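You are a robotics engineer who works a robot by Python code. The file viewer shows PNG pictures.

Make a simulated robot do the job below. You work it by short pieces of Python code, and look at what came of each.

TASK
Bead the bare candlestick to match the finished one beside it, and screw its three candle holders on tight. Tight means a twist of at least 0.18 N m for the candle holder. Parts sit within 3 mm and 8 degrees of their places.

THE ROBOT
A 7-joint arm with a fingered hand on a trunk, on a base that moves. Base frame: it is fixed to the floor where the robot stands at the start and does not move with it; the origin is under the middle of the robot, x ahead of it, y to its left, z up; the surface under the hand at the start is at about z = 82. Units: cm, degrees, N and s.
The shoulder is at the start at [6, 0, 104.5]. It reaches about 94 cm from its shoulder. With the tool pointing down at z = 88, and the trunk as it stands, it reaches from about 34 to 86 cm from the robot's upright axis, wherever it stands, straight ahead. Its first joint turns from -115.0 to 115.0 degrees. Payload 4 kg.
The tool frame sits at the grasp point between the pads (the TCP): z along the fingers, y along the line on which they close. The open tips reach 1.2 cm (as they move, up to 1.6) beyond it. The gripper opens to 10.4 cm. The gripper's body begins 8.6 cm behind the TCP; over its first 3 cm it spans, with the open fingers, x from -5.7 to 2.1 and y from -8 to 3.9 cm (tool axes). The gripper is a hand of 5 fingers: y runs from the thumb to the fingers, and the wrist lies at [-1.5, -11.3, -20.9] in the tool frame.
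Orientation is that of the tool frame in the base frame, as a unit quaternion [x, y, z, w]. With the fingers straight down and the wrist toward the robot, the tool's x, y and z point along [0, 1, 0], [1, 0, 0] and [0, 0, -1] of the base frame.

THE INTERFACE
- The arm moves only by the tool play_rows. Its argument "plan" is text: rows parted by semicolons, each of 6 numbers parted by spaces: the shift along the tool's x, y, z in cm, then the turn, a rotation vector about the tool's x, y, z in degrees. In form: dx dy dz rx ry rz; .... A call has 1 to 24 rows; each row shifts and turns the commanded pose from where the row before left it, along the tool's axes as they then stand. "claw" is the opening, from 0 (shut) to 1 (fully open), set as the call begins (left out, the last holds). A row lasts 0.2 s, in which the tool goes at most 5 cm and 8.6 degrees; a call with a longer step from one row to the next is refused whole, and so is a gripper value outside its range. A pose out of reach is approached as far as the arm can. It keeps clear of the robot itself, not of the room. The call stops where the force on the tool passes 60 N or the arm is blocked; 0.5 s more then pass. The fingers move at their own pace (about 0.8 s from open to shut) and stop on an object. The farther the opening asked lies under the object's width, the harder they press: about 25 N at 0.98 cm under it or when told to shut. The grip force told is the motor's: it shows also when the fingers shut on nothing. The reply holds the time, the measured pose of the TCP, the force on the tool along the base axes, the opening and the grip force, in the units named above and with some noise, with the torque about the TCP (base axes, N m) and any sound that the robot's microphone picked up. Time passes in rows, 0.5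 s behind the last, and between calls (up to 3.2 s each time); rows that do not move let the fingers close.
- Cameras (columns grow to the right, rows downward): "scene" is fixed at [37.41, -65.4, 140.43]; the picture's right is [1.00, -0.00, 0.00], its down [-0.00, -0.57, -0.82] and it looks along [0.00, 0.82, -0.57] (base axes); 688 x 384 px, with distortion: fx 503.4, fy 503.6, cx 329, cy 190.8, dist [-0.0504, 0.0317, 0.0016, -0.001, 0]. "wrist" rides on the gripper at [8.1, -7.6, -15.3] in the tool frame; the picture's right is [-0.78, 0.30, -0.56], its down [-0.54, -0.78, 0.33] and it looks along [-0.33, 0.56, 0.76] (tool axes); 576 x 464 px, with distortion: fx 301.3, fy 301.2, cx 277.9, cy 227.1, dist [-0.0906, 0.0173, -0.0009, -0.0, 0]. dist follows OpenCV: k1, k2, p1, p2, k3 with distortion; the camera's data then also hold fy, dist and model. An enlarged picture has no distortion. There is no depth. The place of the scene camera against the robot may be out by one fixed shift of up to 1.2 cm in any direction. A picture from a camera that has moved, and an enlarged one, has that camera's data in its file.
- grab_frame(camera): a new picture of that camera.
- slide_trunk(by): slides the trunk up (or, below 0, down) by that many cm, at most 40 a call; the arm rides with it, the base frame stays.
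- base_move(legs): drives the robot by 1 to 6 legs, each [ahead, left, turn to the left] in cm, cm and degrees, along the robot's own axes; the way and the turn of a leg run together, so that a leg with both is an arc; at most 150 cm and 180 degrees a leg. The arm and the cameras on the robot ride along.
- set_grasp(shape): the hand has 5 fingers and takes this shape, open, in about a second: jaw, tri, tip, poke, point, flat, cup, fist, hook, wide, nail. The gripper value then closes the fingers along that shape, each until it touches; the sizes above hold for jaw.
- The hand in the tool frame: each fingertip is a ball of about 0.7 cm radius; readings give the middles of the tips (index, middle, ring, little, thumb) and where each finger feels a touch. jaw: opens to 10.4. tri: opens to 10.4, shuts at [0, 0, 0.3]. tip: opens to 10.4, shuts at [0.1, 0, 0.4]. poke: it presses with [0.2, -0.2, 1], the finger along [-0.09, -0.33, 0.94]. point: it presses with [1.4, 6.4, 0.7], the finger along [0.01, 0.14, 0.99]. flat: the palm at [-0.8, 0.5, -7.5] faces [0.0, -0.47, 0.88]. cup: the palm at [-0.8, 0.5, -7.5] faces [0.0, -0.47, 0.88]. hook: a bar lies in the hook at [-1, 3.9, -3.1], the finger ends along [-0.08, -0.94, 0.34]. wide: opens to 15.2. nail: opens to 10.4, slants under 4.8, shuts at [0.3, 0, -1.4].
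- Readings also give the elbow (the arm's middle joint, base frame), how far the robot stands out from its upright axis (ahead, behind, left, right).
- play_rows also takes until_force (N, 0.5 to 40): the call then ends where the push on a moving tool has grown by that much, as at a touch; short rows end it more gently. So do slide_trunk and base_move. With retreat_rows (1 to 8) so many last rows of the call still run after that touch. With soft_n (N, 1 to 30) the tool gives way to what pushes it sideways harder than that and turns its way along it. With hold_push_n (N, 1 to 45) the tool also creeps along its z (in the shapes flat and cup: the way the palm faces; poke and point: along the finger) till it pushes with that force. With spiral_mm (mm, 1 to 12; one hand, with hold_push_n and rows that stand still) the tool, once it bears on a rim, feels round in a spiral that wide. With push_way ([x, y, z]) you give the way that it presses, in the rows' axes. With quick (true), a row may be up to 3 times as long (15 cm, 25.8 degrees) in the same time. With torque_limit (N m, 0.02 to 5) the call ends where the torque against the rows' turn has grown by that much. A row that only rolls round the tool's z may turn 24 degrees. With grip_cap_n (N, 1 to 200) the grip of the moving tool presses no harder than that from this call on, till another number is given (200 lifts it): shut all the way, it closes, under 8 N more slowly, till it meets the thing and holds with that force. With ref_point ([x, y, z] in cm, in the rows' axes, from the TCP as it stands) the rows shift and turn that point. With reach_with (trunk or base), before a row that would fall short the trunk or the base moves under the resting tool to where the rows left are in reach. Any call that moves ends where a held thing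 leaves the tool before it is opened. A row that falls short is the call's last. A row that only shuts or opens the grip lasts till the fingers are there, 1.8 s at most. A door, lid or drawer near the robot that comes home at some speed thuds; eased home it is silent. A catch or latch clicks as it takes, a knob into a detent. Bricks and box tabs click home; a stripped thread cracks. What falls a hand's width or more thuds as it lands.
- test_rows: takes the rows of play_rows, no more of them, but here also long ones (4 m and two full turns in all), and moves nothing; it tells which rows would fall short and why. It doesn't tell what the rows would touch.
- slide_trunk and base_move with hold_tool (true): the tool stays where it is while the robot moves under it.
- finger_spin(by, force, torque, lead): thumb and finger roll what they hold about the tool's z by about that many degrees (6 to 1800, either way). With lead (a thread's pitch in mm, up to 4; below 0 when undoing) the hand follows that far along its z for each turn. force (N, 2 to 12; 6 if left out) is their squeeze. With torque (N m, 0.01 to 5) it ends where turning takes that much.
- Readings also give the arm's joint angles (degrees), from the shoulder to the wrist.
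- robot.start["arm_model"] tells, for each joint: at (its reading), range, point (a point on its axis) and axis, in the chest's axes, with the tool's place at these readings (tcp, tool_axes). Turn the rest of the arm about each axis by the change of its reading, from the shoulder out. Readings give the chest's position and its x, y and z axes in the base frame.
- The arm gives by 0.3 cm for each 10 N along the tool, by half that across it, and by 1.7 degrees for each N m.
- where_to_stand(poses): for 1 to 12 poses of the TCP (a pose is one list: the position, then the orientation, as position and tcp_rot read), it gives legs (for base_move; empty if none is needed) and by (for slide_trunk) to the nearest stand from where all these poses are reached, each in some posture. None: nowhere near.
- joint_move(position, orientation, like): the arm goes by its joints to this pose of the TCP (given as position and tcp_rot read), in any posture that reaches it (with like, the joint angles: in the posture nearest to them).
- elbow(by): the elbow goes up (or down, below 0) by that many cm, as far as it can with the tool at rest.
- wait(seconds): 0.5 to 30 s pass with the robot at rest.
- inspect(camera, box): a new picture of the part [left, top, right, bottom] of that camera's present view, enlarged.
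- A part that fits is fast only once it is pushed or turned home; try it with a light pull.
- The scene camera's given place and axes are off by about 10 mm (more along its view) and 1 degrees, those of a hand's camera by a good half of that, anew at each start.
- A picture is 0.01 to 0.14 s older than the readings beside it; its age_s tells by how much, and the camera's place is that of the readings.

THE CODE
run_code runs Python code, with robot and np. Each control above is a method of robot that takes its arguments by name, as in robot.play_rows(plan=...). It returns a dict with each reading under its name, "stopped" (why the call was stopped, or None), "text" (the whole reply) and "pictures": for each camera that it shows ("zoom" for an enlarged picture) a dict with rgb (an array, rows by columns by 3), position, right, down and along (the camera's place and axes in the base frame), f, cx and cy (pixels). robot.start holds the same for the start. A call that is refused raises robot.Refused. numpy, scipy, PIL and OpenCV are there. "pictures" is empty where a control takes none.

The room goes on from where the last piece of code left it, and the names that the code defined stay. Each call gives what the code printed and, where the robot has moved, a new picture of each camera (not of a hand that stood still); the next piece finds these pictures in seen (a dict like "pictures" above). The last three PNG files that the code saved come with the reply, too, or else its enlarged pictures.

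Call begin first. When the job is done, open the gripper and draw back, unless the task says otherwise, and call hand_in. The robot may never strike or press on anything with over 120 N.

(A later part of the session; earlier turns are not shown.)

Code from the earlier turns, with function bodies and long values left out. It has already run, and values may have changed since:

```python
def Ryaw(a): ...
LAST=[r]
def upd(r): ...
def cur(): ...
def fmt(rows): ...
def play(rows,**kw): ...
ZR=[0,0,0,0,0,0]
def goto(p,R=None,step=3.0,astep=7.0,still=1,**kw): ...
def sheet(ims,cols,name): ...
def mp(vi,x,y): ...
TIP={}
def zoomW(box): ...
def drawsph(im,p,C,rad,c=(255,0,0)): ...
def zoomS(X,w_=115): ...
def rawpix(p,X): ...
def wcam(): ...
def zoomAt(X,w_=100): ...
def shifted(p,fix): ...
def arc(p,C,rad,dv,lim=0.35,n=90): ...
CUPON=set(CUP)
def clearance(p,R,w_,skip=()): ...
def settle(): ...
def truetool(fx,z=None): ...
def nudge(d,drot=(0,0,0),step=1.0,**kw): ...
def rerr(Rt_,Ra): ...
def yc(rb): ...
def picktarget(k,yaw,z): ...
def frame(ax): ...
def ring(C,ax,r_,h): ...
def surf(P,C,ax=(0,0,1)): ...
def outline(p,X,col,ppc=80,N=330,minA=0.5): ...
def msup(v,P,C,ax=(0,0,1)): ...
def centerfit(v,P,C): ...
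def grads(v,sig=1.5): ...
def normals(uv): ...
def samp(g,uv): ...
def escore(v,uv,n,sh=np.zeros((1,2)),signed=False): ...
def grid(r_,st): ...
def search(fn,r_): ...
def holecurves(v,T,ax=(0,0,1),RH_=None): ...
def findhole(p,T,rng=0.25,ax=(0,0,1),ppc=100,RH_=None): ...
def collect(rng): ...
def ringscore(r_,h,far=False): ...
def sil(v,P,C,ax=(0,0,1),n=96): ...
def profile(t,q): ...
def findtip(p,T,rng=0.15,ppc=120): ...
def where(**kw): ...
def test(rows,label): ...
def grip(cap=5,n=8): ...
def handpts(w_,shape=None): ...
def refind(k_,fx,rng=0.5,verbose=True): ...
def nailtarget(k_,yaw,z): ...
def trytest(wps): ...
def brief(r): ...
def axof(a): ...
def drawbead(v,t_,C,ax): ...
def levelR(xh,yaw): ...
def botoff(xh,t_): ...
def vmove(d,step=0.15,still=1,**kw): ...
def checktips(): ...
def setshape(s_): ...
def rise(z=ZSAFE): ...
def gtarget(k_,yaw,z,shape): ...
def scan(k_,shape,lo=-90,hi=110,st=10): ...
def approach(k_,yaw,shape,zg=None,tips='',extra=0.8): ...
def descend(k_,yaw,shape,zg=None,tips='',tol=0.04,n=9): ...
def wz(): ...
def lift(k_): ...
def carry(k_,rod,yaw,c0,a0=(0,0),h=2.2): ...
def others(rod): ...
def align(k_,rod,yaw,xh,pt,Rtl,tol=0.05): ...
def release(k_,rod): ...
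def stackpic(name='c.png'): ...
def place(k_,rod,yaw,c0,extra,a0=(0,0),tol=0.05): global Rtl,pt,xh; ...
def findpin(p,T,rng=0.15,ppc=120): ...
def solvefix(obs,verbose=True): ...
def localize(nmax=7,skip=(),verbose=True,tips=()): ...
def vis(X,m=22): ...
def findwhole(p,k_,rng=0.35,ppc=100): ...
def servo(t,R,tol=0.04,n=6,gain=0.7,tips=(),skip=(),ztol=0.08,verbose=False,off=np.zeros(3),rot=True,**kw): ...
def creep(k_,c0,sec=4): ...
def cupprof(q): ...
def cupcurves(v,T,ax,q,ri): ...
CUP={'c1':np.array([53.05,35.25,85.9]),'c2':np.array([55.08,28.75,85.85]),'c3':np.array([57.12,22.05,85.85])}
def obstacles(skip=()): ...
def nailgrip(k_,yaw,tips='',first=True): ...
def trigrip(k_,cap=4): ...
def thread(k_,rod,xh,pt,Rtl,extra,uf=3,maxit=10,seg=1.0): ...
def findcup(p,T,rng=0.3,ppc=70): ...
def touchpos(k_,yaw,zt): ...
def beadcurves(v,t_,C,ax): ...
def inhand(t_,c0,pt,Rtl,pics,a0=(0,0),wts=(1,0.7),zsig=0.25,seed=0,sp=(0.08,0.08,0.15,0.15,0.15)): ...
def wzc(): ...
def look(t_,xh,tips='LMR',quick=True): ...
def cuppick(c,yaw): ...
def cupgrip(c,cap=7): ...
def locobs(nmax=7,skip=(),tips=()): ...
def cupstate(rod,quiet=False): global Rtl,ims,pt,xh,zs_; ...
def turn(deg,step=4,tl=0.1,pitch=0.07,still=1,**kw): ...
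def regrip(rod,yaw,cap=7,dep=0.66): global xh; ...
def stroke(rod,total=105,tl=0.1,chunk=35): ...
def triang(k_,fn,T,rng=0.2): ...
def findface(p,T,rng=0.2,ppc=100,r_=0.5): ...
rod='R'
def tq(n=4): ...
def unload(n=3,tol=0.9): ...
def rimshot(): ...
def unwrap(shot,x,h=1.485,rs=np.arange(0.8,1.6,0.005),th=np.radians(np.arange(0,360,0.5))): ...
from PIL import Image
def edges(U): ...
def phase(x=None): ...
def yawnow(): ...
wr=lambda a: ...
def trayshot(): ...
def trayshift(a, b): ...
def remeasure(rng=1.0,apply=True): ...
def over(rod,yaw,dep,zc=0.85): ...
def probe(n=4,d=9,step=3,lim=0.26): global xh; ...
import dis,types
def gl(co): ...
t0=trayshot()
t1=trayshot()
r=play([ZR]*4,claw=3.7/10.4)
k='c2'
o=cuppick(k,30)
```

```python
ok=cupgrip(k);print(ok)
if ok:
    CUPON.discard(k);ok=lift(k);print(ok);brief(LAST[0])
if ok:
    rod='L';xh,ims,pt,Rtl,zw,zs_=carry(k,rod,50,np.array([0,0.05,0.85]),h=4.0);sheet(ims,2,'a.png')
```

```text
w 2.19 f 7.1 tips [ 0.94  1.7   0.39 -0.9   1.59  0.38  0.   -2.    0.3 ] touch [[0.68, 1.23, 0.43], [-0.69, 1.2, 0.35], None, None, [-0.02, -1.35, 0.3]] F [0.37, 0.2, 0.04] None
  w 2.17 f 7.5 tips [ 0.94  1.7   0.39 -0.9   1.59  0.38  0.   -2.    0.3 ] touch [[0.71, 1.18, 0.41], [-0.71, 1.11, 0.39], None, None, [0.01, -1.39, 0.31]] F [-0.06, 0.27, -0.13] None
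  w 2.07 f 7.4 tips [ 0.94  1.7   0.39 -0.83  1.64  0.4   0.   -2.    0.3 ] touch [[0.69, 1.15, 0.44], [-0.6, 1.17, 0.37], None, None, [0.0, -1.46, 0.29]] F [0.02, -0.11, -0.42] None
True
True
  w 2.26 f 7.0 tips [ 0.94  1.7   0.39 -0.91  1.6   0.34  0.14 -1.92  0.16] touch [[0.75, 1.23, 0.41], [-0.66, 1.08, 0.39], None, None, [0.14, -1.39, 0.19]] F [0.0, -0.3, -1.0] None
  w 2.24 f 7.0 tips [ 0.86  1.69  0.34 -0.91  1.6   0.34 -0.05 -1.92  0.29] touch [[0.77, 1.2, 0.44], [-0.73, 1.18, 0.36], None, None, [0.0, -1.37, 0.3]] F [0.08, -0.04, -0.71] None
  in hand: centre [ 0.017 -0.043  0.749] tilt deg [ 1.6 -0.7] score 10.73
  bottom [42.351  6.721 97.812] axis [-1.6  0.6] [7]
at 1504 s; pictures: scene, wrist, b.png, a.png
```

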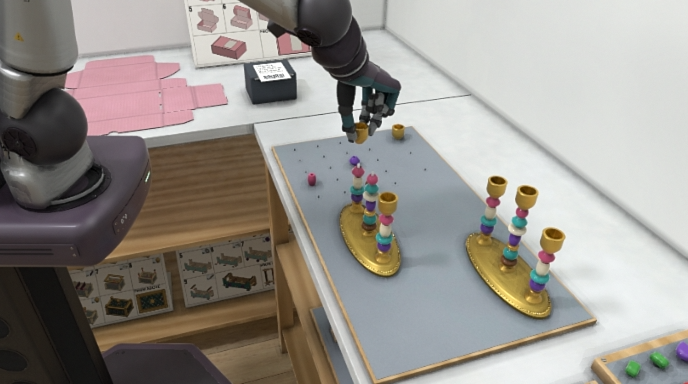

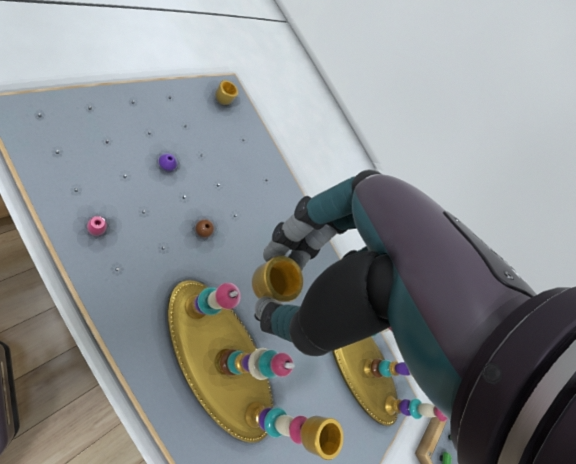

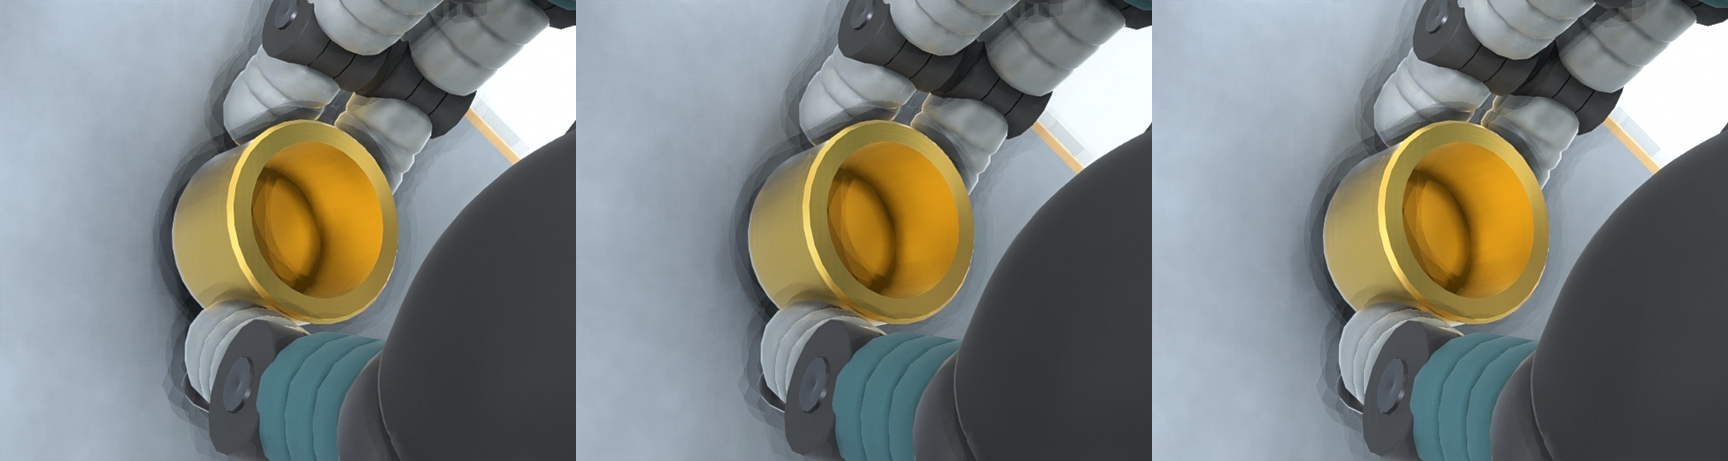

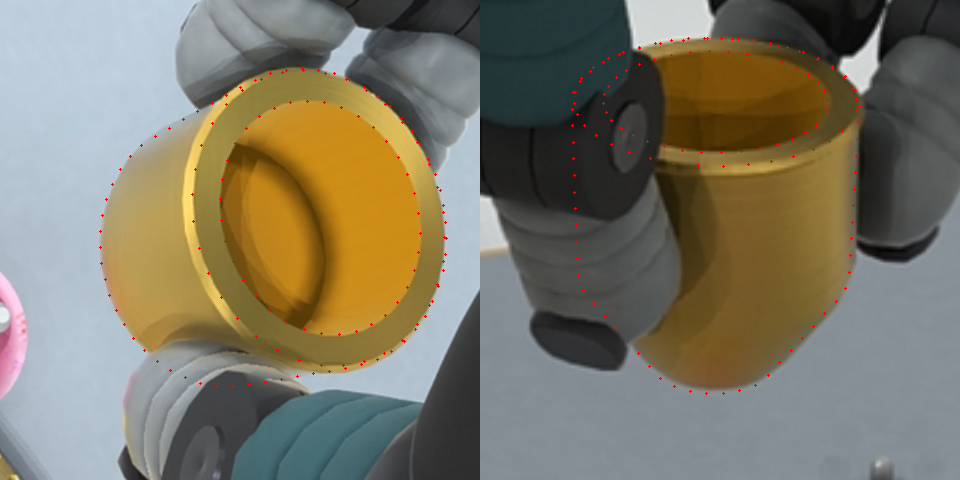

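```python
yaw=50;Rl=levelR(xh,yaw);goto(TIP[rod]+[0,0,1.6]-Rl@botoff(xh,'cup'),Rl,step=0.7,astep=3);cupstate(rod);checktips()
xh,pt,Rtl=align(k,rod,yaw,xh,pt,Rtl,0.04);cupstate(rod);sheet(ims,2,'a.png')
```

```text
in hand: centre [ 0.026 -0.048  0.738] tilt deg [ 1.4 -0.8] score 10.52
  bottom [42.438  6.715 95.449] axis [-0.1 -0.5] [7]
  depth -1.631 off [ 0.059 -0.153] F [0.19, 0.06, -0.27] T [0.0, -0.02, -0.01] grip 6.5 yaw 50
  tip L [ 0.011 -0.001  0.   ] 4.03 1.76
  tip M [0.005 0.003 0.   ] 3.86 1.27
  tip R [ 0.164 -0.392  0.   ] 1.34 0.56
  fix [-0.044  0.071  0.054] [ 0.113 -0.036 -0.066] tipM:0.004 xpink:0.015 xbrown:0.010 xpurple:0.003 pin4:0.017 pin5:0.007 pin1:0.010
  err [ 0.024  0.009 -0.095] [-0.54  0.13 -0.01] F [ 0.26  0.07 -0.37] n 7
  in hand: centre [ 0.035 -0.06   0.721] tilt deg [ 1.4 -0.6] score 10.72
  bottom [42.342  6.853 94.236] axis [-0.  -0.4] [7]
  depth -0.419 off [-0.038 -0.016] F [0.0, 0.31, -0.07] T [-0.01, 0.0, -0.03] grip 6.8 yaw 50
at 1508 s; pictures: scene, wrist, a.png
```

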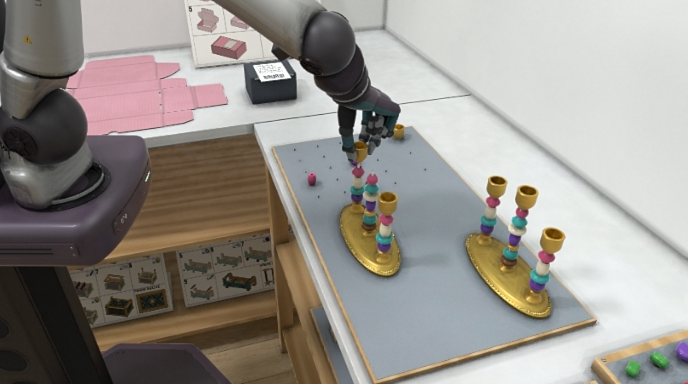

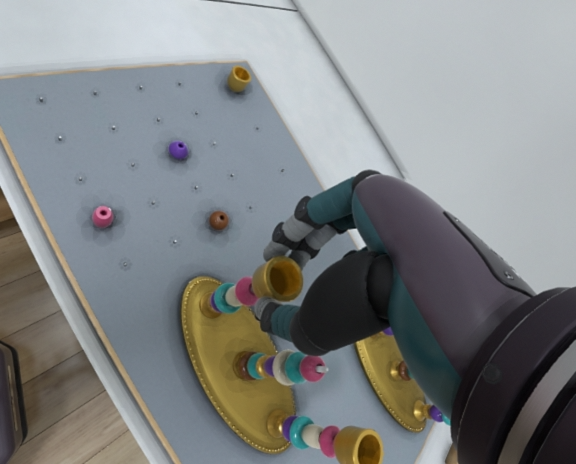

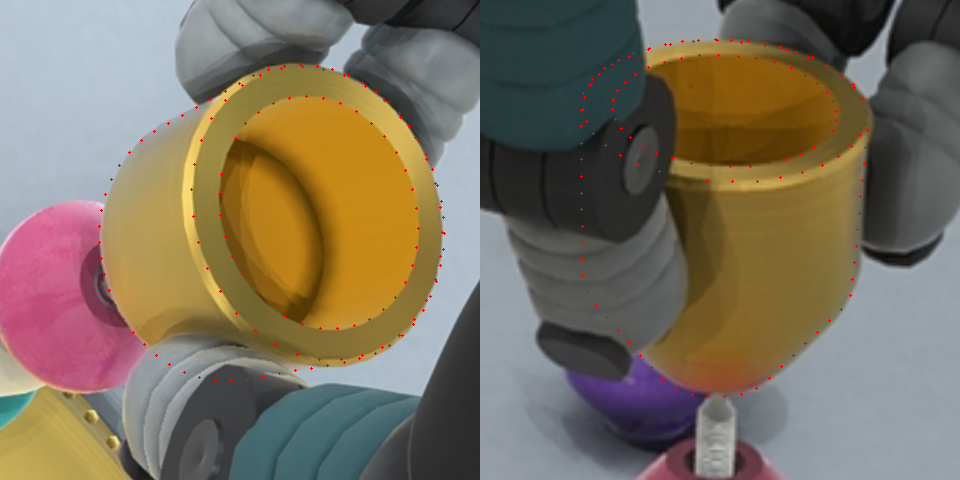

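```python
r=vmove([0.02,0.01,-1.15],step=0.08,until_force=2.5);brief(r);cupstate(rod);sheet(ims,2,'a.png')
```

```text
w 2.21 f 7.1 tips [ 0.86  1.69  0.34 -0.91  1.6   0.34  0.06 -1.98  0.18] touch [[0.7, 1.22, 0.39], [-0.66, 1.21, 0.38], None, None, [-0.03, -1.38, 0.18]] F [1.3, -0.1, 0.6] None
  in hand: centre [-0.033 -0.034  0.713] tilt deg [ 1.4 -0.3] score 10.90
  bottom [42.369  6.87  93.222] axis [ 0.  -0.1] [7]
  depth 0.595 off [-0.01   0.001] F [2.29, -0.78, 1.0] T [-0.03, -0.03, -0.02] grip 7.0 yaw 50
at 1512 s; pictures: scene, wrist, a.png
```

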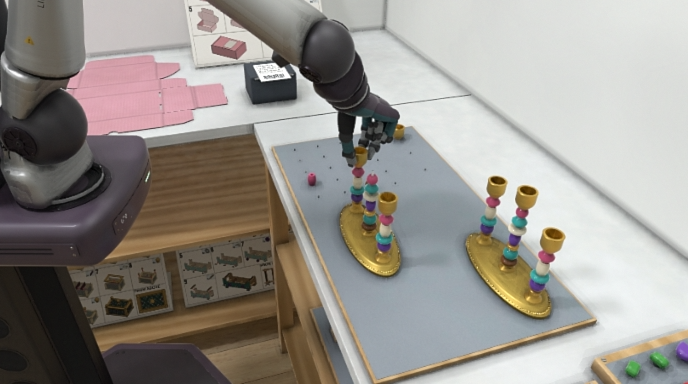

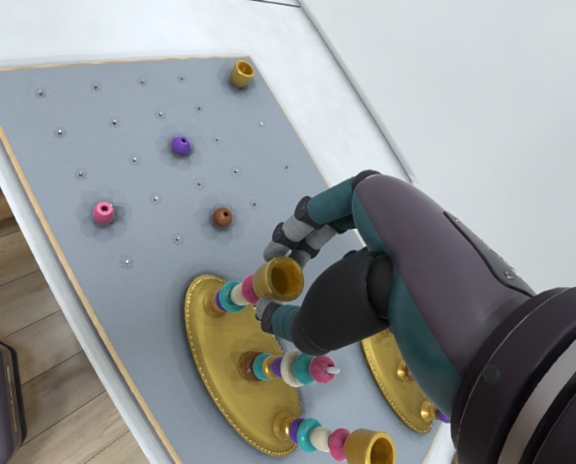

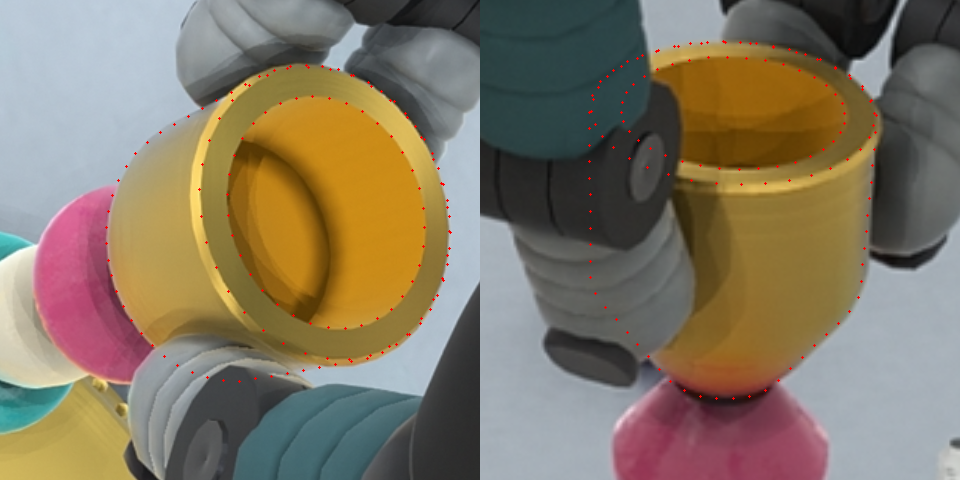

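```python
vmove([0.05,-0.02,-0.02],step=0.05)
done=stroke(rod,75,tl=0.1,chunk=25);print(done);sheet(ims,2,'a.png')
```

```text
turn 25 -> None T [0.01, -0.01, 0.05] F [0.9, -1.5, 1.7] []
  in hand: centre [-0.028 -0.038  0.708] tilt deg [ 1.5 -0.3] score 12.58
  bottom [42.374  6.881 93.215] axis [ 0.1 -0.1] [7]
  depth 0.602 off [-0.005  0.012] F [0.78, -1.77, 2.29] T [-0.01, -0.03, 0.04] grip 6.9 yaw 25
  turn 25 -> None T [0.02, 0.01, 0.03] F [0.0, -1.3, 1.9] []
  in hand: centre [-0.045 -0.064  0.721] tilt deg [ 1.5 -0.5] score 12.20
  bottom [42.374  6.892 93.208] axis [ 0.2 -0.2] [7]
  depth 0.610 off [-0.005  0.023] F [0.01, -1.03, 1.52] T [0.0, 0.01, 0.02] grip 7.0 yaw -0
  turn 25 -> None T [0.02, -0.01, 0.05] F [-0.2, -1.6, -1.3] []
  in hand: centre [-0.032 -0.023  0.756] tilt deg [ 1.3 -0.5] score 11.19
  bottom [42.383  6.907 93.204] axis [ 0.1 -0.2] [7]
  depth 0.614 off [0.003 0.039] F [0.06, -1.21, -0.63] T [-0.03, 0.03, 0.05] grip 7.6 yaw -25
False
at 1522 s; pictures: scene, wrist, a.png
```

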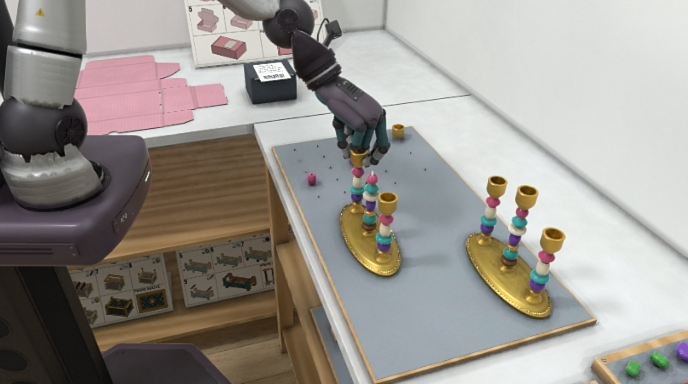

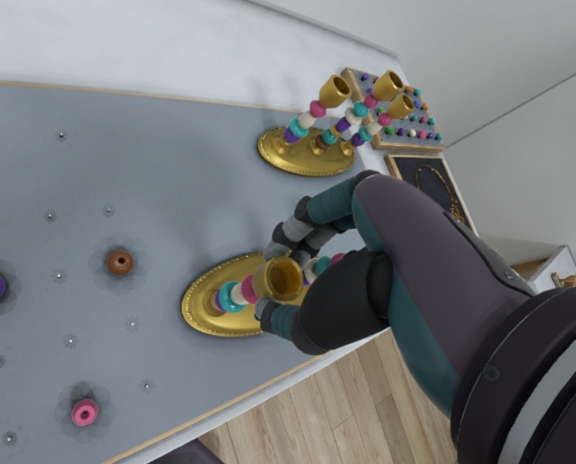

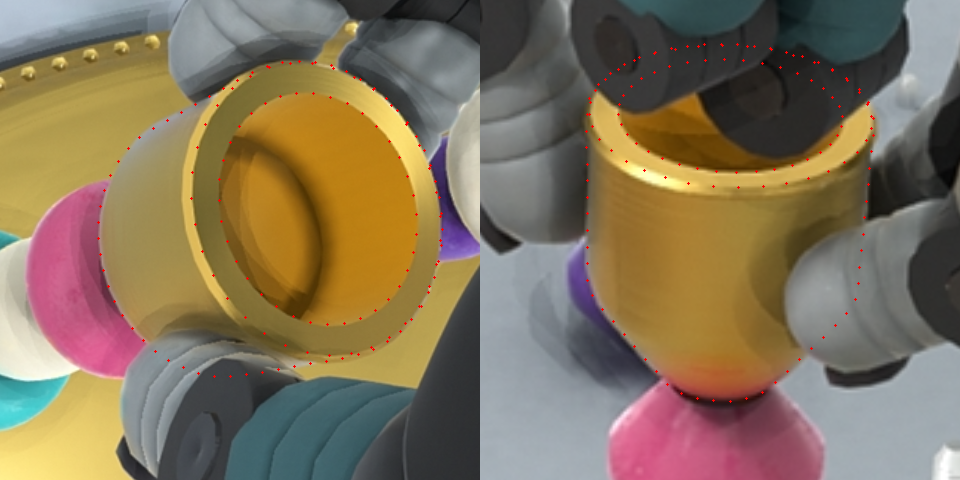

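```python
import io,contextlib
def quiet(f,*a,**kw):
    b=io.StringIO()
    try:
        with contextlib.redirect_stdout(b): o=f(*a,**kw)
    except Exception:
        print(b.getvalue());raise
    print('\n'.join(l for l in b.getvalue().split('\n') if l.startswith(('  depth','  turn','STOP'))));return o
DEP=0.614
def strokes(rod,n,y0,total=105,cap=10,chunk=35):
    global DEP
    for j_ in range(n):
        B,F=quiet(regrip,rod,y0,cap=cap,dep=DEP);DEP=TIP[rod][2]-B[2]
        dn=quiet(stroke,rod,total,tl=0.1,chunk=chunk);T=tq(2)[2]
        print('== stroke',j_,dn,LAST[0]['joint angles'])
        if dn or T>0.1: return True
    return False
done=strokes(rod,3,80);sheet(ims,2,'a.png')
```

```text
depth 0.625 off [-0.    -0.014] F [0.33, 0.38, 0.08] T [0.0, -0.01, 0.0] grip 6.6 yaw 80
  turn 35 -> None T [0.0, -0.01, 0.04] F [-0.4, 1.2, 2.6] []
  depth 0.606 off [-0.014 -0.005] F [-1.11, 0.81, 1.4] T [-0.02, -0.01, 0.02] grip 10.5 yaw 45
  turn 35 -> None T [0.0, -0.04, 0.01] F [-0.3, -0.2, 0.1] []
  depth 0.622 off [0.018 0.019] F [0.11, 0.06, 0.09] T [-0.02, -0.02, 0.03] grip 9.9 yaw 10
  turn 35 -> None T [0.01, -0.03, 0.03] F [-0.2, -0.9, 0.4] []
  depth 0.633 off [0.015 0.046] F [-0.09, 0.08, 0.27] T [-0.02, -0.08, 0.04] grip 9.9 yaw -25
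   Tmean [-0.04   0.005 -0.01 ] sd 0.020 F [-0.4   0.24 -0.02] grip 9.9 yaw -25.4
== stroke 0 False [-65.0, 26.1, -59.1, 112.6, -1.7, 23.9, 41.2]
  depth 0.650 off [ 0.007 -0.007] F [-1.05, 0.5, -0.06] T [0.0, 0.0, 0.03] grip 7.4 yaw 80
  turn 35 -> None T [0.01, 0.0, 0.03] F [-0.5, 0.7, 1.0] []
  depth 0.631 off [-0.005  0.004] F [-0.4, 0.74, 1.55] T [0.01, 0.0, 0.0] grip 9.7 yaw 45
  turn 35 -> None T [-0.01, -0.02, 0.04] F [-0.5, -3.5, -0.2] []
  depth 0.645 off [0.018 0.024] F [-0.26, -2.29, 0.28] T [-0.02, -0.03, 0.03] grip 10.0 yaw 10
  turn 35 -> None T [-0.03, -0.04, 0.03] F [0.4, -0.4, 0.7] []
  depth 0.657 off [0.031 0.044] F [0.65, -1.29, -0.25] T [-0.03, -0.03, 0.0] grip 7.0 yaw -25
   Tmean [-0.025  0.025  0.005] sd 0.015 F [ 0.01 -1.8  -0.05] grip 6.8 yaw -24.8
== stroke 1 False [-63.0, 24.8, -56.3, 112.6, -5.8, 23.7, 44.1]
  depth 0.666 off [ 0.012 -0.011] F [-0.4, 0.7, 0.21] T [0.0, 0.01, 0.02] grip 7.0 yaw 80
  turn 35 -> None T [0.02, 0.02, 0.04] F [1.1, -1.4, 0.2] []
  depth 0.651 off [-0.002 -0.009] F [1.68, -2.41, -0.16] T [-0.02, 0.02, 0.01] grip 10.1 yaw 45
  turn 35 -> None T [0.01, -0.01, 0.02] F [-0.2, 0.5, 0.8] []
  depth 0.665 off [0.022 0.026] F [-0.3, 0.65, 1.7] T [0.0, 0.0, 0.03] grip 7.4 yaw 10
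  turn 35 -> None T [-0.03, -0.04, 0.01] F [-0.8, 1.1, -0.1] []
  depth 0.682 off [0.016 0.028] F [-0.7, 0.4, 0.49] T [0.0, 0.0, 0.0] grip 7.1 yaw -25
   Tmean [-0.015  0.03   0.035] sd 0.025 F [-0.68 -0.33  0.46] grip 7.4 yaw -24.8
== stroke 2 False [-62.1, 24.5, -55.2, 112.7, -6.9, 23.3, 45.2]
at 1589 s; pictures: scene, wrist, a.png
```

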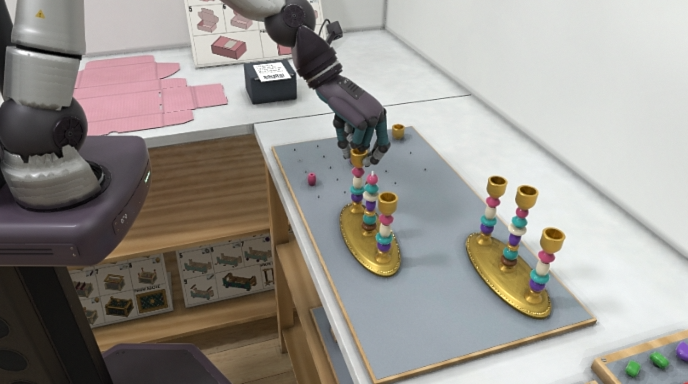

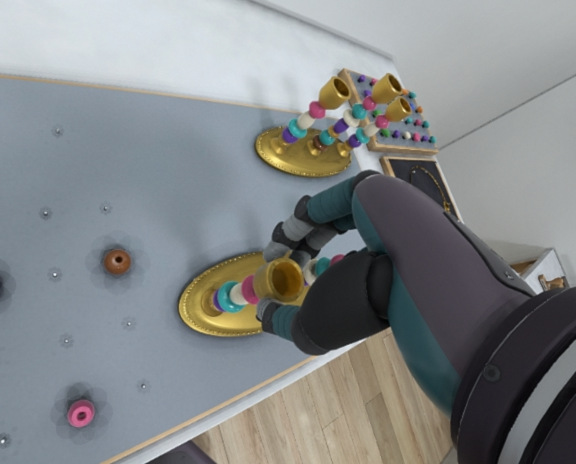

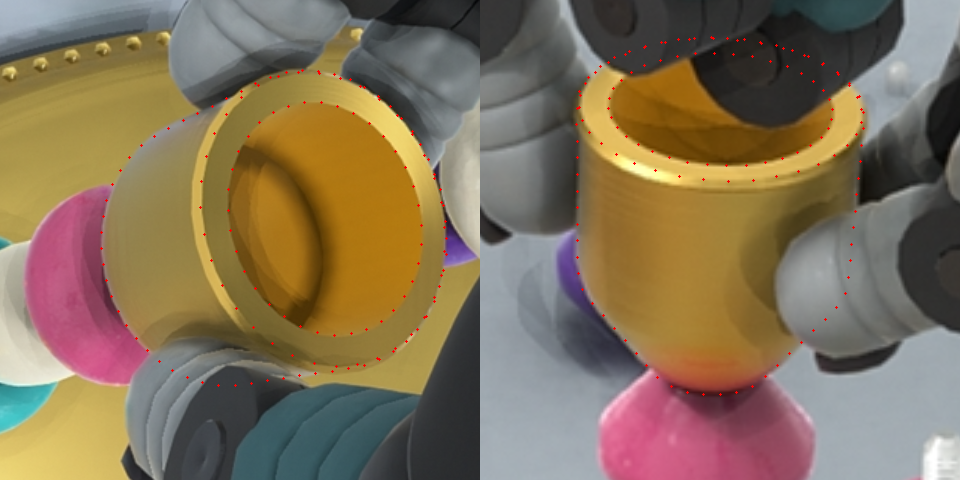

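```python
done=strokes(rod,4,80);sheet(ims,2,'a.png')
```

```text
depth 0.685 off [ 0.007 -0.012] F [0.36, 0.58, 0.23] T [0.02, 0.0, -0.02] grip 10.1 yaw 80
  turn 35 -> None T [0.02, 0.0, 0.06] F [-0.9, 0.7, -0.5] []
  depth 0.677 off [ 0.004 -0.005] F [-1.14, 0.63, 0.27] T [0.01, 0.02, 0.04] grip 6.6 yaw 45
  turn 35 -> None T [-0.01, 0.0, 0.0] F [-2.1, 0.5, -0.6] []
  depth 0.689 off [0.03  0.021] F [-1.81, 0.78, -0.1] T [0.0, 0.02, 0.0] grip 10.3 yaw 10
  turn 35 -> None T [0.01, 0.03, 0.03] F [-0.8, 1.2, 1.7] []
  depth 0.701 off [0.034 0.029] F [-1.68, 1.12, 1.33] T [0.04, 0.03, 0.0] grip 9.7 yaw -25
   Tmean [-0.005 -0.025  0.025] sd 0.005 F [0.9  2.46 0.05] grip 10.0 yaw -25.3
== stroke 0 False [-61.0, 23.4, -53.2, 112.9, -11.4, 23.7, 49.6]
  depth 0.720 off [ 0.025 -0.008] F [-2.18, 2.02, 0.03] T [0.04, -0.03, 0.02] grip 9.9 yaw 80
  turn 35 -> None T [0.02, 0.02, 0.0] F [-4.3, 1.9, 0.5] []
  depth 0.698 off [ 0.013 -0.011] F [-3.61, 1.78, 0.22] T [0.02, 0.0, 0.01] grip 10.1 yaw 45
  turn 35 -> None T [0.01, -0.01, 0.03] F [-0.3, 2.5, 1.4] []
  depth 0.703 off [ 0.053 -0.004] F [0.03, 2.97, 1.02] T [0.06, 0.0, 0.06] grip 9.7 yaw 10
  turn 35 -> None T [0.0, 0.01, 0.02] F [0.6, -0.6, 2.2] []
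  depth 0.720 off [0.036 0.017] F [0.08, -1.31, 2.01] T [0.0, -0.01, 0.0] grip 9.9 yaw -25
   Tmean [-0.02 -0.03  0.02] sd 0.010 F [-0.22 -1.2   0.02] grip 10.2 yaw -24.8
== stroke 1 False [-60.2, 23.3, -52.3, 112.8, -11.5, 23.4, 49.2]
  depth 0.744 off [ 0.042 -0.012] F [0.37, -1.1, 0.07] T [-0.04, 0.01, 0.02] grip 8.9 yaw 80
  turn 35 -> None T [0.01, -0.05, 0.03] F [-0.8, -1.5, 0.3] []
  depth 0.721 off [0.023 0.006] F [-0.22, -1.5, -0.13] T [-0.01, -0.03, 0.01] grip 9.9 yaw 45
  turn 35 -> None T [0.0, 0.0, 0.03] F [0.2, -0.9, 0.6] []
  depth 0.727 off [0.049 0.012] F [-0.23, -0.66, -0.19] T [-0.02, -0.01, 0.0] grip 10.3 yaw 10
  turn 35 -> None T [0.0, 0.01, 0.07] F [0.0, 1.0, -0.1] []
  depth 0.742 off [0.036 0.018] F [0.19, 1.18, -0.22] T [0.01, -0.02, -0.01] grip 7.7 yaw -25
   Tmean [0.025 0.005 0.01 ] sd 0.010 F [ 0.02  1.36 -0.04] grip 7.4 yaw -25.1
== stroke 2 False [-57.9, 21.9, -49.5, 113.0, -15.1, 23.8, 52.2]
  depth 0.764 off [ 0.037 -0.006] F [0.76, 0.62, 0.32] T [0.02, 0.01, 0.02] grip 7.8 yaw 80
  turn 35 -> None T [0.04, 0.04, 0.01] F [-0.7, -1.0, -0.9] []
  depth 0.740 off [ 0.022 -0.011] F [-0.53, -0.46, 0.19] T [0.03, -0.01, 0.01] grip 9.8 yaw 45
  turn 35 -> None T [0.04, -0.01, 0.04] F [1.6, -0.6, 0.4] []
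  depth 0.747 off [0.039 0.004] F [1.4, 0.25, -0.34] T [0.06, -0.04, 0.04] grip 8.4 yaw 10
  turn 35 -> None T [0.0, 0.03, 0.03] F [-1.6, -2.1, -0.1] []
  depth 0.758 off [0.041 0.011] F [-2.57, -1.03, -0.4] T [-0.04, 0.0, 0.03] grip 10.2 yaw -25
   Tmean [-0.005  0.01   0.01 ] sd 0.010 F [-0.7  -0.53 -0.09] grip 7.0 yaw -25.1
== stroke 3 False [-58.1, 22.6, -49.7, 112.7, -14.7, 23.9, 52.1]
at 1682 s; pictures: scene, wrist, a.png
```

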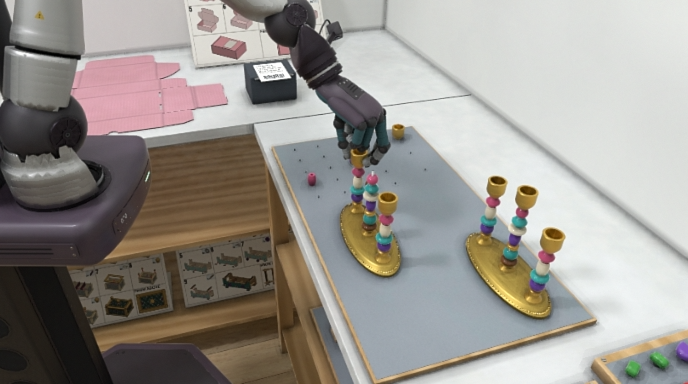

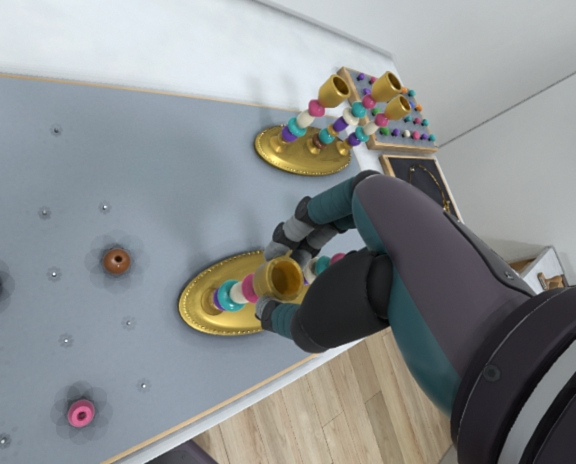

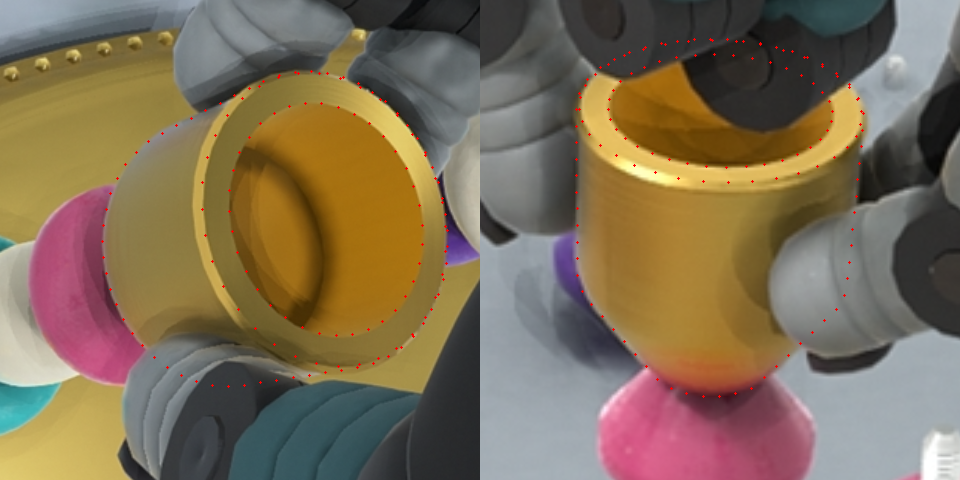

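```python
TIP['L'][0]+=0.03;TIP['M'][0]+=0.015
done=strokes(rod,4,80,cap=12);sheet(ims,2,'a.png')
```

```text
depth 0.774 off [0.008 0.003] F [0.0, -2.21, 1.36] T [-0.05, 0.03, -0.02] grip 12.1 yaw 80
  turn 35 -> None T [-0.03, -0.03, 0.03] F [-1.2, -1.8, 0.7] []
  depth 0.759 off [0.001 0.002] F [-0.41, -1.55, 0.55] T [-0.05, -0.03, 0.04] grip 11.7 yaw 45
  turn 35 -> None T [-0.02, -0.03, 0.05] F [1.6, -2.7, 1.4] []
  depth 0.768 off [0.015 0.016] F [0.47, -3.02, 0.08] T [-0.01, -0.04, 0.0] grip 12.2 yaw 10
  turn 35 -> None T [-0.02, 0.04, 0.03] F [-2.3, 0.7, -0.2] []
  depth 0.780 off [0.008 0.023] F [-2.32, 0.12, 0.36] T [-0.01, -0.03, 0.02] grip 12.4 yaw -25
   Tmean [0.01 0.   0.  ] sd 0.020 F [-1.34 -0.35 -0.1 ] grip 12.0 yaw -24.9
== stroke 0 False [-55.1, 21.4, -45.8, 112.3, -19.2, 25.2, 55.4]
  depth 0.794 off [0.018 0.005] F [-0.91, 1.14, 0.2] T [0.03, 0.04, -0.02] grip 11.9 yaw 80
  turn 35 -> None T [0.04, 0.02, 0.04] F [-1.2, 2.0, -0.2] []
  depth 0.766 off [0.034 0.005] F [-0.53, 1.98, -0.27] T [0.03, 0.02, 0.03] grip 12.4 yaw 45
  turn 35 -> None T [0.0, -0.01, 0.03] F [-2.7, -1.1, 0.5] []
  depth 0.781 off [0.096 0.031] F [-2.63, -0.82, 0.31] T [-0.02, 0.0, 0.0] grip 12.1 yaw 10
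  turn 35 -> None T [-0.01, -0.03, 0.02] F [2.0, 2.2, 0.0] []
  depth 0.803 off [0.067 0.046] F [3.31, 1.86, 0.06] T [0.01, -0.05, 0.01] grip 12.0 yaw -25
   Tmean [-0.005  0.05   0.   ] sd 0.010 F [-2.37  0.85  0.04] grip 12.3 yaw -25.1
== stroke 1 False [-56.0, 21.8, -46.9, 112.7, -18.6, 23.8, 55.4]
  depth 0.823 off [0.069 0.004] F [0.42, 0.9, -0.15] T [0.01, -0.01, 0.01] grip 8.3 yaw 80
  turn 35 -> None T [0.03, -0.05, 0.05] F [3.4, 2.3, -0.3] []
  depth 0.794 off [0.033 0.003] F [3.0, 2.11, -0.2] T [0.04, 0.0, 0.02] grip 12.3 yaw 45
  turn 35 -> None T [0.01, -0.01, 0.02] F [0.1, -3.2, 0.4] []
  depth 0.798 off [0.086 0.033] F [-0.56, -2.77, 0.02] T [-0.02, -0.02, -0.01] grip 12.0 yaw 10
  turn 35 -> None T [0.0, 0.02, 0.06] F [0.0, 1.4, 0.7] []
  depth 0.820 off [0.061 0.045] F [-0.44, 1.11, 1.37] T [-0.01, 0.0, 0.05] grip 9.0 yaw -25
   Tmean [0.01  0.    0.025] sd 0.015 F [-0.26  2.46  1.38] grip 11.6 yaw -25.0
== stroke 2 False [-55.2, 21.6, -46.0, 112.4, -18.9, 24.6, 55.5]
  depth 0.833 off [0.055 0.011] F [0.16, 0.73, 0.49] T [0.03, 0.01, -0.03] grip 8.3 yaw 80
  turn 35 -> None T [-0.03, 0.0, 0.03] F [0.4, 0.5, 1.4] []
  depth 0.812 off [0.035 0.016] F [-0.07, -0.12, 2.28] T [-0.04, -0.03, -0.01] grip 11.5 yaw 45
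  turn 35 -> None T [0.01, -0.05, 0.05] F [4.1, 1.2, 0.3] []
  depth 0.838 off [0.03 0.04] F [3.99, 0.53, 0.63] T [-0.02, -0.07, 0.03] grip 12.5 yaw 10
  turn 35 -> None T [-0.01, -0.01, 0.07] F [-0.3, -0.6, -0.2] []
  depth 0.837 off [0.05  0.033] F [-0.1, 0.05, -0.13] T [-0.03, 0.02, 0.06] grip 8.3 yaw -25
   Tmean [-0.02  -0.02   0.035] sd 0.015 F [ 0.06 -0.65 -0.06] grip 8.5 yaw -24.9
== stroke 3 False [-53.9, 20.7, -44.0, 112.6, -22.4, 25.0, 58.3]
at 1778 s; pictures: scene, wrist, a.png
```

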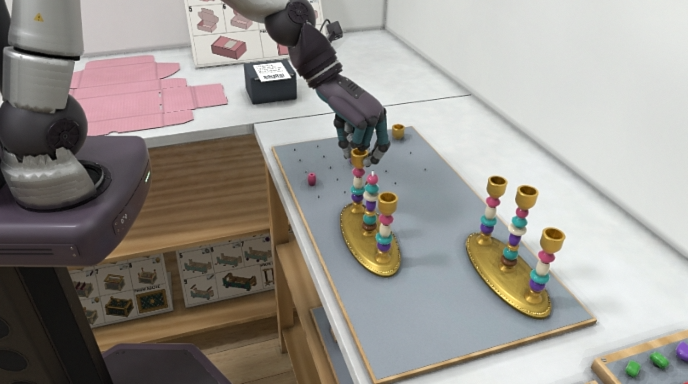

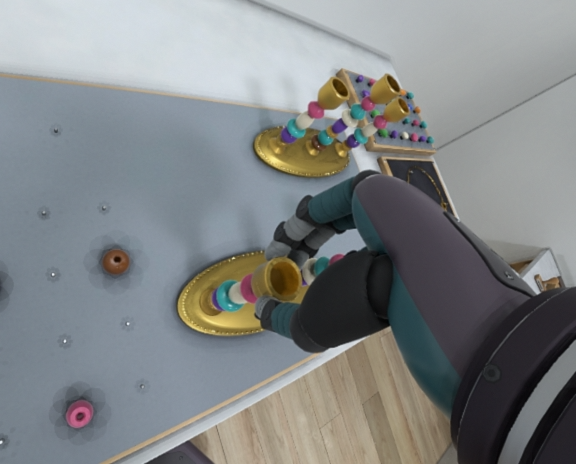

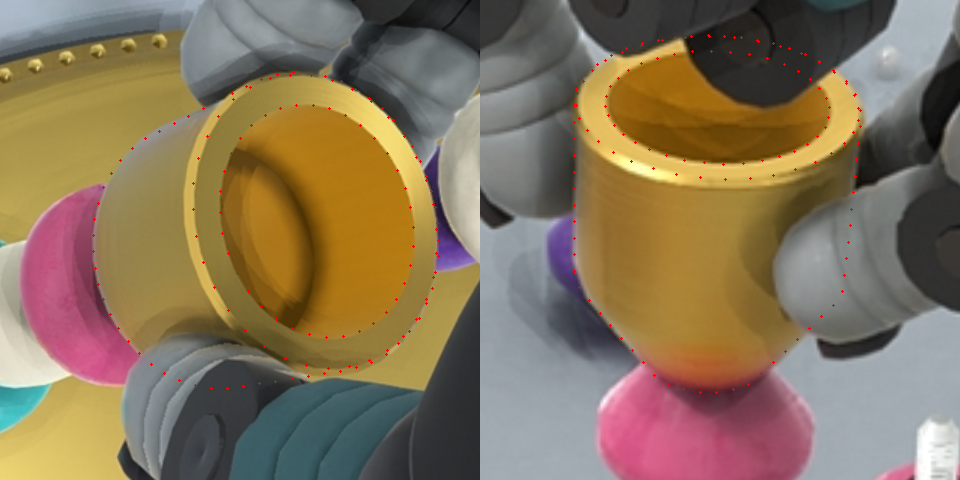

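```python
TIP['L'][:2]+=[0.05,0.02];TIP['M'][:2]+=[0.025,0.01]
B,F=quiet(regrip,rod,80,cap=10,dep=0.85);r=grip(200,6);brief(r);t0=trayshot()
lg=probe(11,lim=0.26);t1=trayshot();sheet([t0,t1],2,'a.png')
```

```text
depth 0.850 off [ 0.011 -0.005] F [0.86, -0.02, -0.27] T [0.02, 0.03, 0.01] grip 10.4 yaw 80
  w 1.87 f 25.0 tips [ 0.86  1.66  0.4  -1.06  1.44  0.33 -0.03 -1.72  0.27] touch [[0.75, 1.28, 0.39], [-0.7, 1.21, 0.41], None, None, [0.01, -1.18, 0.26]] F [0.14, -0.67, 0.1] None
yaw 71.0 turned 8.8 slip -3.77 (sum -3.77) amp 9.4 [0.023 0.138] T 0.07 0.03 F [0.32, -0.76, -0.28] grip 25.2 pos [42.48, 6.78, 95.24] None []
yaw 62.1 turned 17.7 slip -2.01 (sum -5.77) amp 10.2 [-0.027  0.137] T 0.04 0.05 F [0.85, -0.49, -0.17] grip 24.8 pos [42.41, 6.9, 95.3] None []
yaw 53.0 turned 26.8 slip -9.17 (sum -14.94) amp 8.3 [0.011 0.127] T 0.06 0.03 F [-0.15, -0.32, -0.08] grip 25.3 pos [42.42, 6.89, 95.31] None []
yaw 44.2 turned 35.6 slip -0.44 (sum -15.39) amp 9.3 [0.048 0.095] T 0.09 0.06 F [0.4, -1.59, 0.0] grip 24.8 pos [42.44, 6.89, 95.31] None []
yaw 35.2 turned 44.6 slip -0.37 (sum -15.75) amp 8.9 [0.051 0.079] T 0.06 0.08 F [-0.31, -1.98, -0.06] grip 25.2 pos [42.43, 6.91, 95.33] None []
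yaw 26.1 turned 53.7 slip -0.58 (sum -16.33) amp 9.0 [0.035 0.07 ] T 0.09 0.07 F [-1.1, -2.41, -0.15] grip 25.4 pos [42.42, 6.93, 95.31] None []
yaw 17.0 turned 62.8 slip 0.22 (sum -16.12) amp 9.2 [0.043 0.087] T 0.08 0.06 F [1.9, -3.04, -0.05] grip 25.2 pos [42.38, 6.9, 95.34] None []
yaw 8.0 turned 71.8 slip 0.98 (sum -15.13) amp 9.1 [0.091 0.069] T 0.09 0.04 F [-1.05, -3.97, 0.3] grip 25.2 pos [42.4, 6.92, 95.33] None []
yaw -1.1 turned 80.9 slip 0.12 (sum -15.01) amp 10.1 [0.111 0.116] T 0.05 0.06 F [2.46, -2.11, 0.0] grip 25.0 pos [42.25, 6.78, 95.36] None []
yaw -10.0 turned 89.8 slip -3.60 (sum -18.61) amp 10.4 [0.096 0.106] T 0.03 0.03 F [0.17, -4.42, 0.02] grip 25.2 pos [42.26, 6.83, 95.35] None []
yaw -19.0 turned 98.8 slip 1.00 (sum -17.62) amp 10.1 [0.066 0.099] T 0.06 0.06 F [-1.84, -4.18, 0.24] grip 24.9 pos [42.3, 6.89, 95.35] None []
at 1806 s; pictures: scene, wrist, a.png
```

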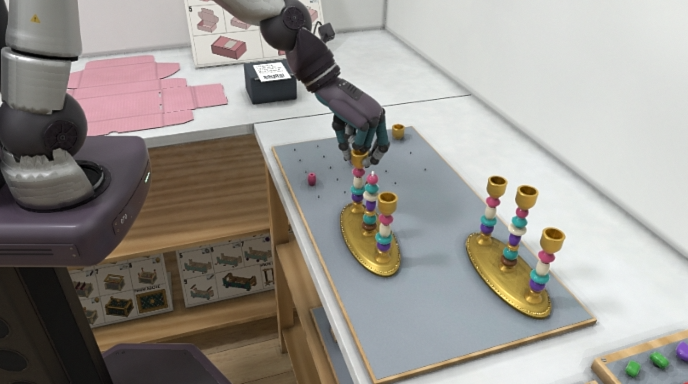

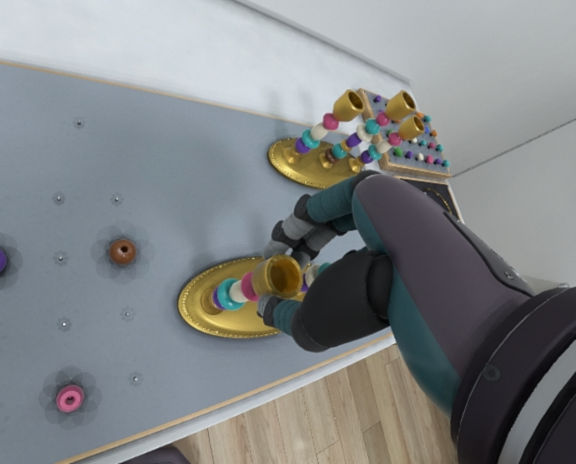

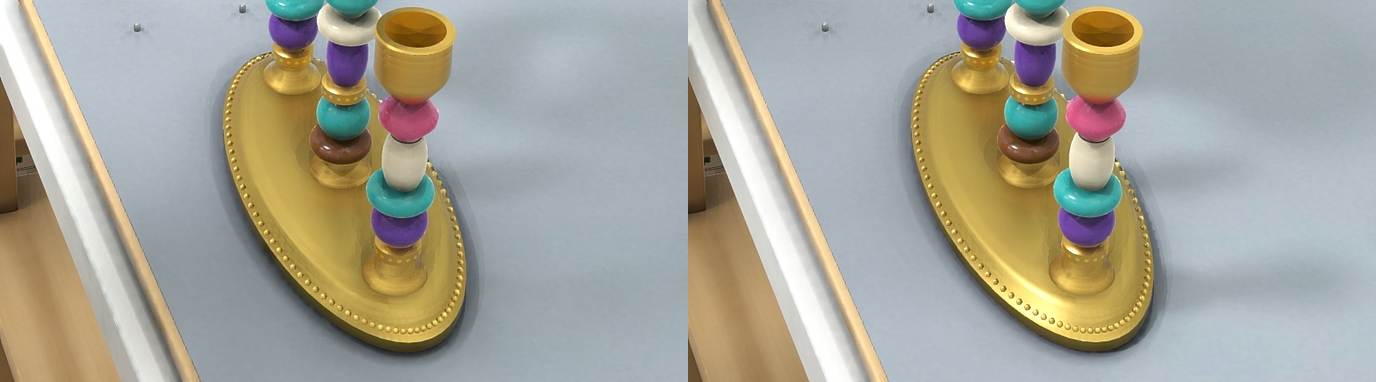

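```python
def probe(n=4,d=9,step=3,lim=0.26):
    global xh
    ph,amp,c=phase();y0=yawnow();tot=0;xh[:2]=c;log=[];dv=np.zeros(3)
    for i in range(n):
        a=np.array([0,0,1.]);k_=int(np.ceil(d/step));rows=[list(a*0.07*d/k_/360+cur()[1].T@dv/k_)+list(a*d/k_)]*k_
        r=upd(robot.play_rows(plan=fmt(rows),ref_point=[float(v) for v in xh[:3]]))
        p2,amp,c=phase();dp=(p2-ph+8.8)%11.25-8.8;ph=p2;tot+=dp
        r2=settle();T=(r['wrist_torque'][2]+r2['wrist_torque'][2])/2;log.append(T);F=np.array(r2['mean force'])
        dv=np.clip(F/70,-0.05,0.05)*(np.linalg.norm(F)>2.0)
        print('yaw %.1f turned %.1f slip %.2f (sum %.2f) amp %.1f'%(yawnow(),y0-yawnow(),dp,tot,amp),c.round(3),'T',r['wrist_torque'][2],r2['wrist_torque'][2],'F',r2['mean force'],'grip',r2['finger_force'],'pos',r2['position'],r['stopped'],[l for l in r['text'].split('\n') if l.startswith(('sound','heard','micro'))])
        if r['stopped'] or T>lim or np.linalg.norm(F)>6: break
    return log
B,F=quiet(regrip,rod,80,cap=10,dep=0.85);r=grip(200,6);brief(r)
lg=probe(11,lim=0.26);t1=trayshot();sheet([t0,t1],2,'a.png')
```

```text
depth 0.836 off [ 0.005 -0.009] F [-0.18, 0.19, -0.15] T [-0.03, 0.0, 0.0] grip 7.3 yaw 80
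  w 1.87 f 17.4 tips [ 0.87  1.73  0.41 -0.86  1.7   0.35 -0.01 -1.85  0.26] touch [[0.69, 1.31, 0.38], [-0.74, 1.31, 0.46], None, None, [0.01, -1.37, 0.32]] F [-0.72, 0.52, -0.17] None
yaw 71.0 turned 8.7 slip -6.34 (sum -6.34) amp 9.4 [-0.105  0.076] T 0.12 0.11 F [0.38, 2.19, 0.12] grip 24.4 pos [42.31, 6.9, 95.25] None []
yaw 62.0 turned 17.7 slip 0.90 (sum -5.44) amp 9.8 [-0.054  0.061] T 0.12 0.07 F [0.28, 0.35, -0.05] grip 25.5 pos [42.34, 6.92, 95.24] None []
yaw 53.0 turned 26.7 slip -7.58 (sum -13.02) amp 9.6 [-0.001  0.03 ] T 0.05 0.09 F [0.43, 1.28, -3.21] grip 25.0 pos [42.38, 6.91, 95.32] None []
yaw 44.0 turned 35.7 slip 0.09 (sum -12.94) amp 10.4 [0.013 0.017] T 0.11 0.08 F [-2.93, 0.88, 0.15] grip 25.1 pos [42.36, 6.93, 95.28] None []
yaw 35.0 turned 44.7 slip -0.85 (sum -13.78) amp 10.1 [0.    0.021] T 0.11 0.07 F [-1.28, 1.94, -0.15] grip 24.4 pos [42.34, 6.93, 95.27] None []
yaw 26.0 turned 53.7 slip -1.48 (sum -15.26) amp 9.0 [-0.032  0.013] T 0.09 0.08 F [2.13, 0.9, 0.13] grip 24.9 pos [42.36, 6.86, 95.31] None []
yaw 17.1 turned 62.6 slip -0.58 (sum -15.84) amp 8.7 [-0.046 -0.022] T 0.11 0.12 F [-2.47, -0.04, -0.23] grip 25.3 pos [42.38, 7.03, 95.35] None []
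yaw 8.2 turned 71.5 slip -0.51 (sum -16.35) amp 8.9 [-0.053 -0.035] T 0.11 0.09 F [-1.05, 0.21, -0.04] grip 24.9 pos [42.39, 7.05, 95.35] None []
yaw -0.8 turned 80.5 slip -1.15 (sum -17.50) amp 8.4 [-0.06  -0.011] T 0.1 0.12 F [2.49, 0.78, -0.33] grip 25.0 pos [42.36, 7.04, 95.36] None []
yaw -9.7 turned 89.3 slip 1.10 (sum -16.40) amp 8.4 [-0.025 -0.007] T 0.12 0.11 F [3.41, 0.19, 0.12] grip 25.4 pos [42.36, 7.03, 95.36] None []
yaw -18.8 turned 98.5 slip -1.30 (sum -17.70) amp 10.1 [-0.074 -0.033] T 0.14 0.12 F [-1.46, -2.18, -0.09] grip 25.0 pos [42.42, 7.08, 95.35] None []
at 1839 s; pictures: scene, wrist, a.png
```

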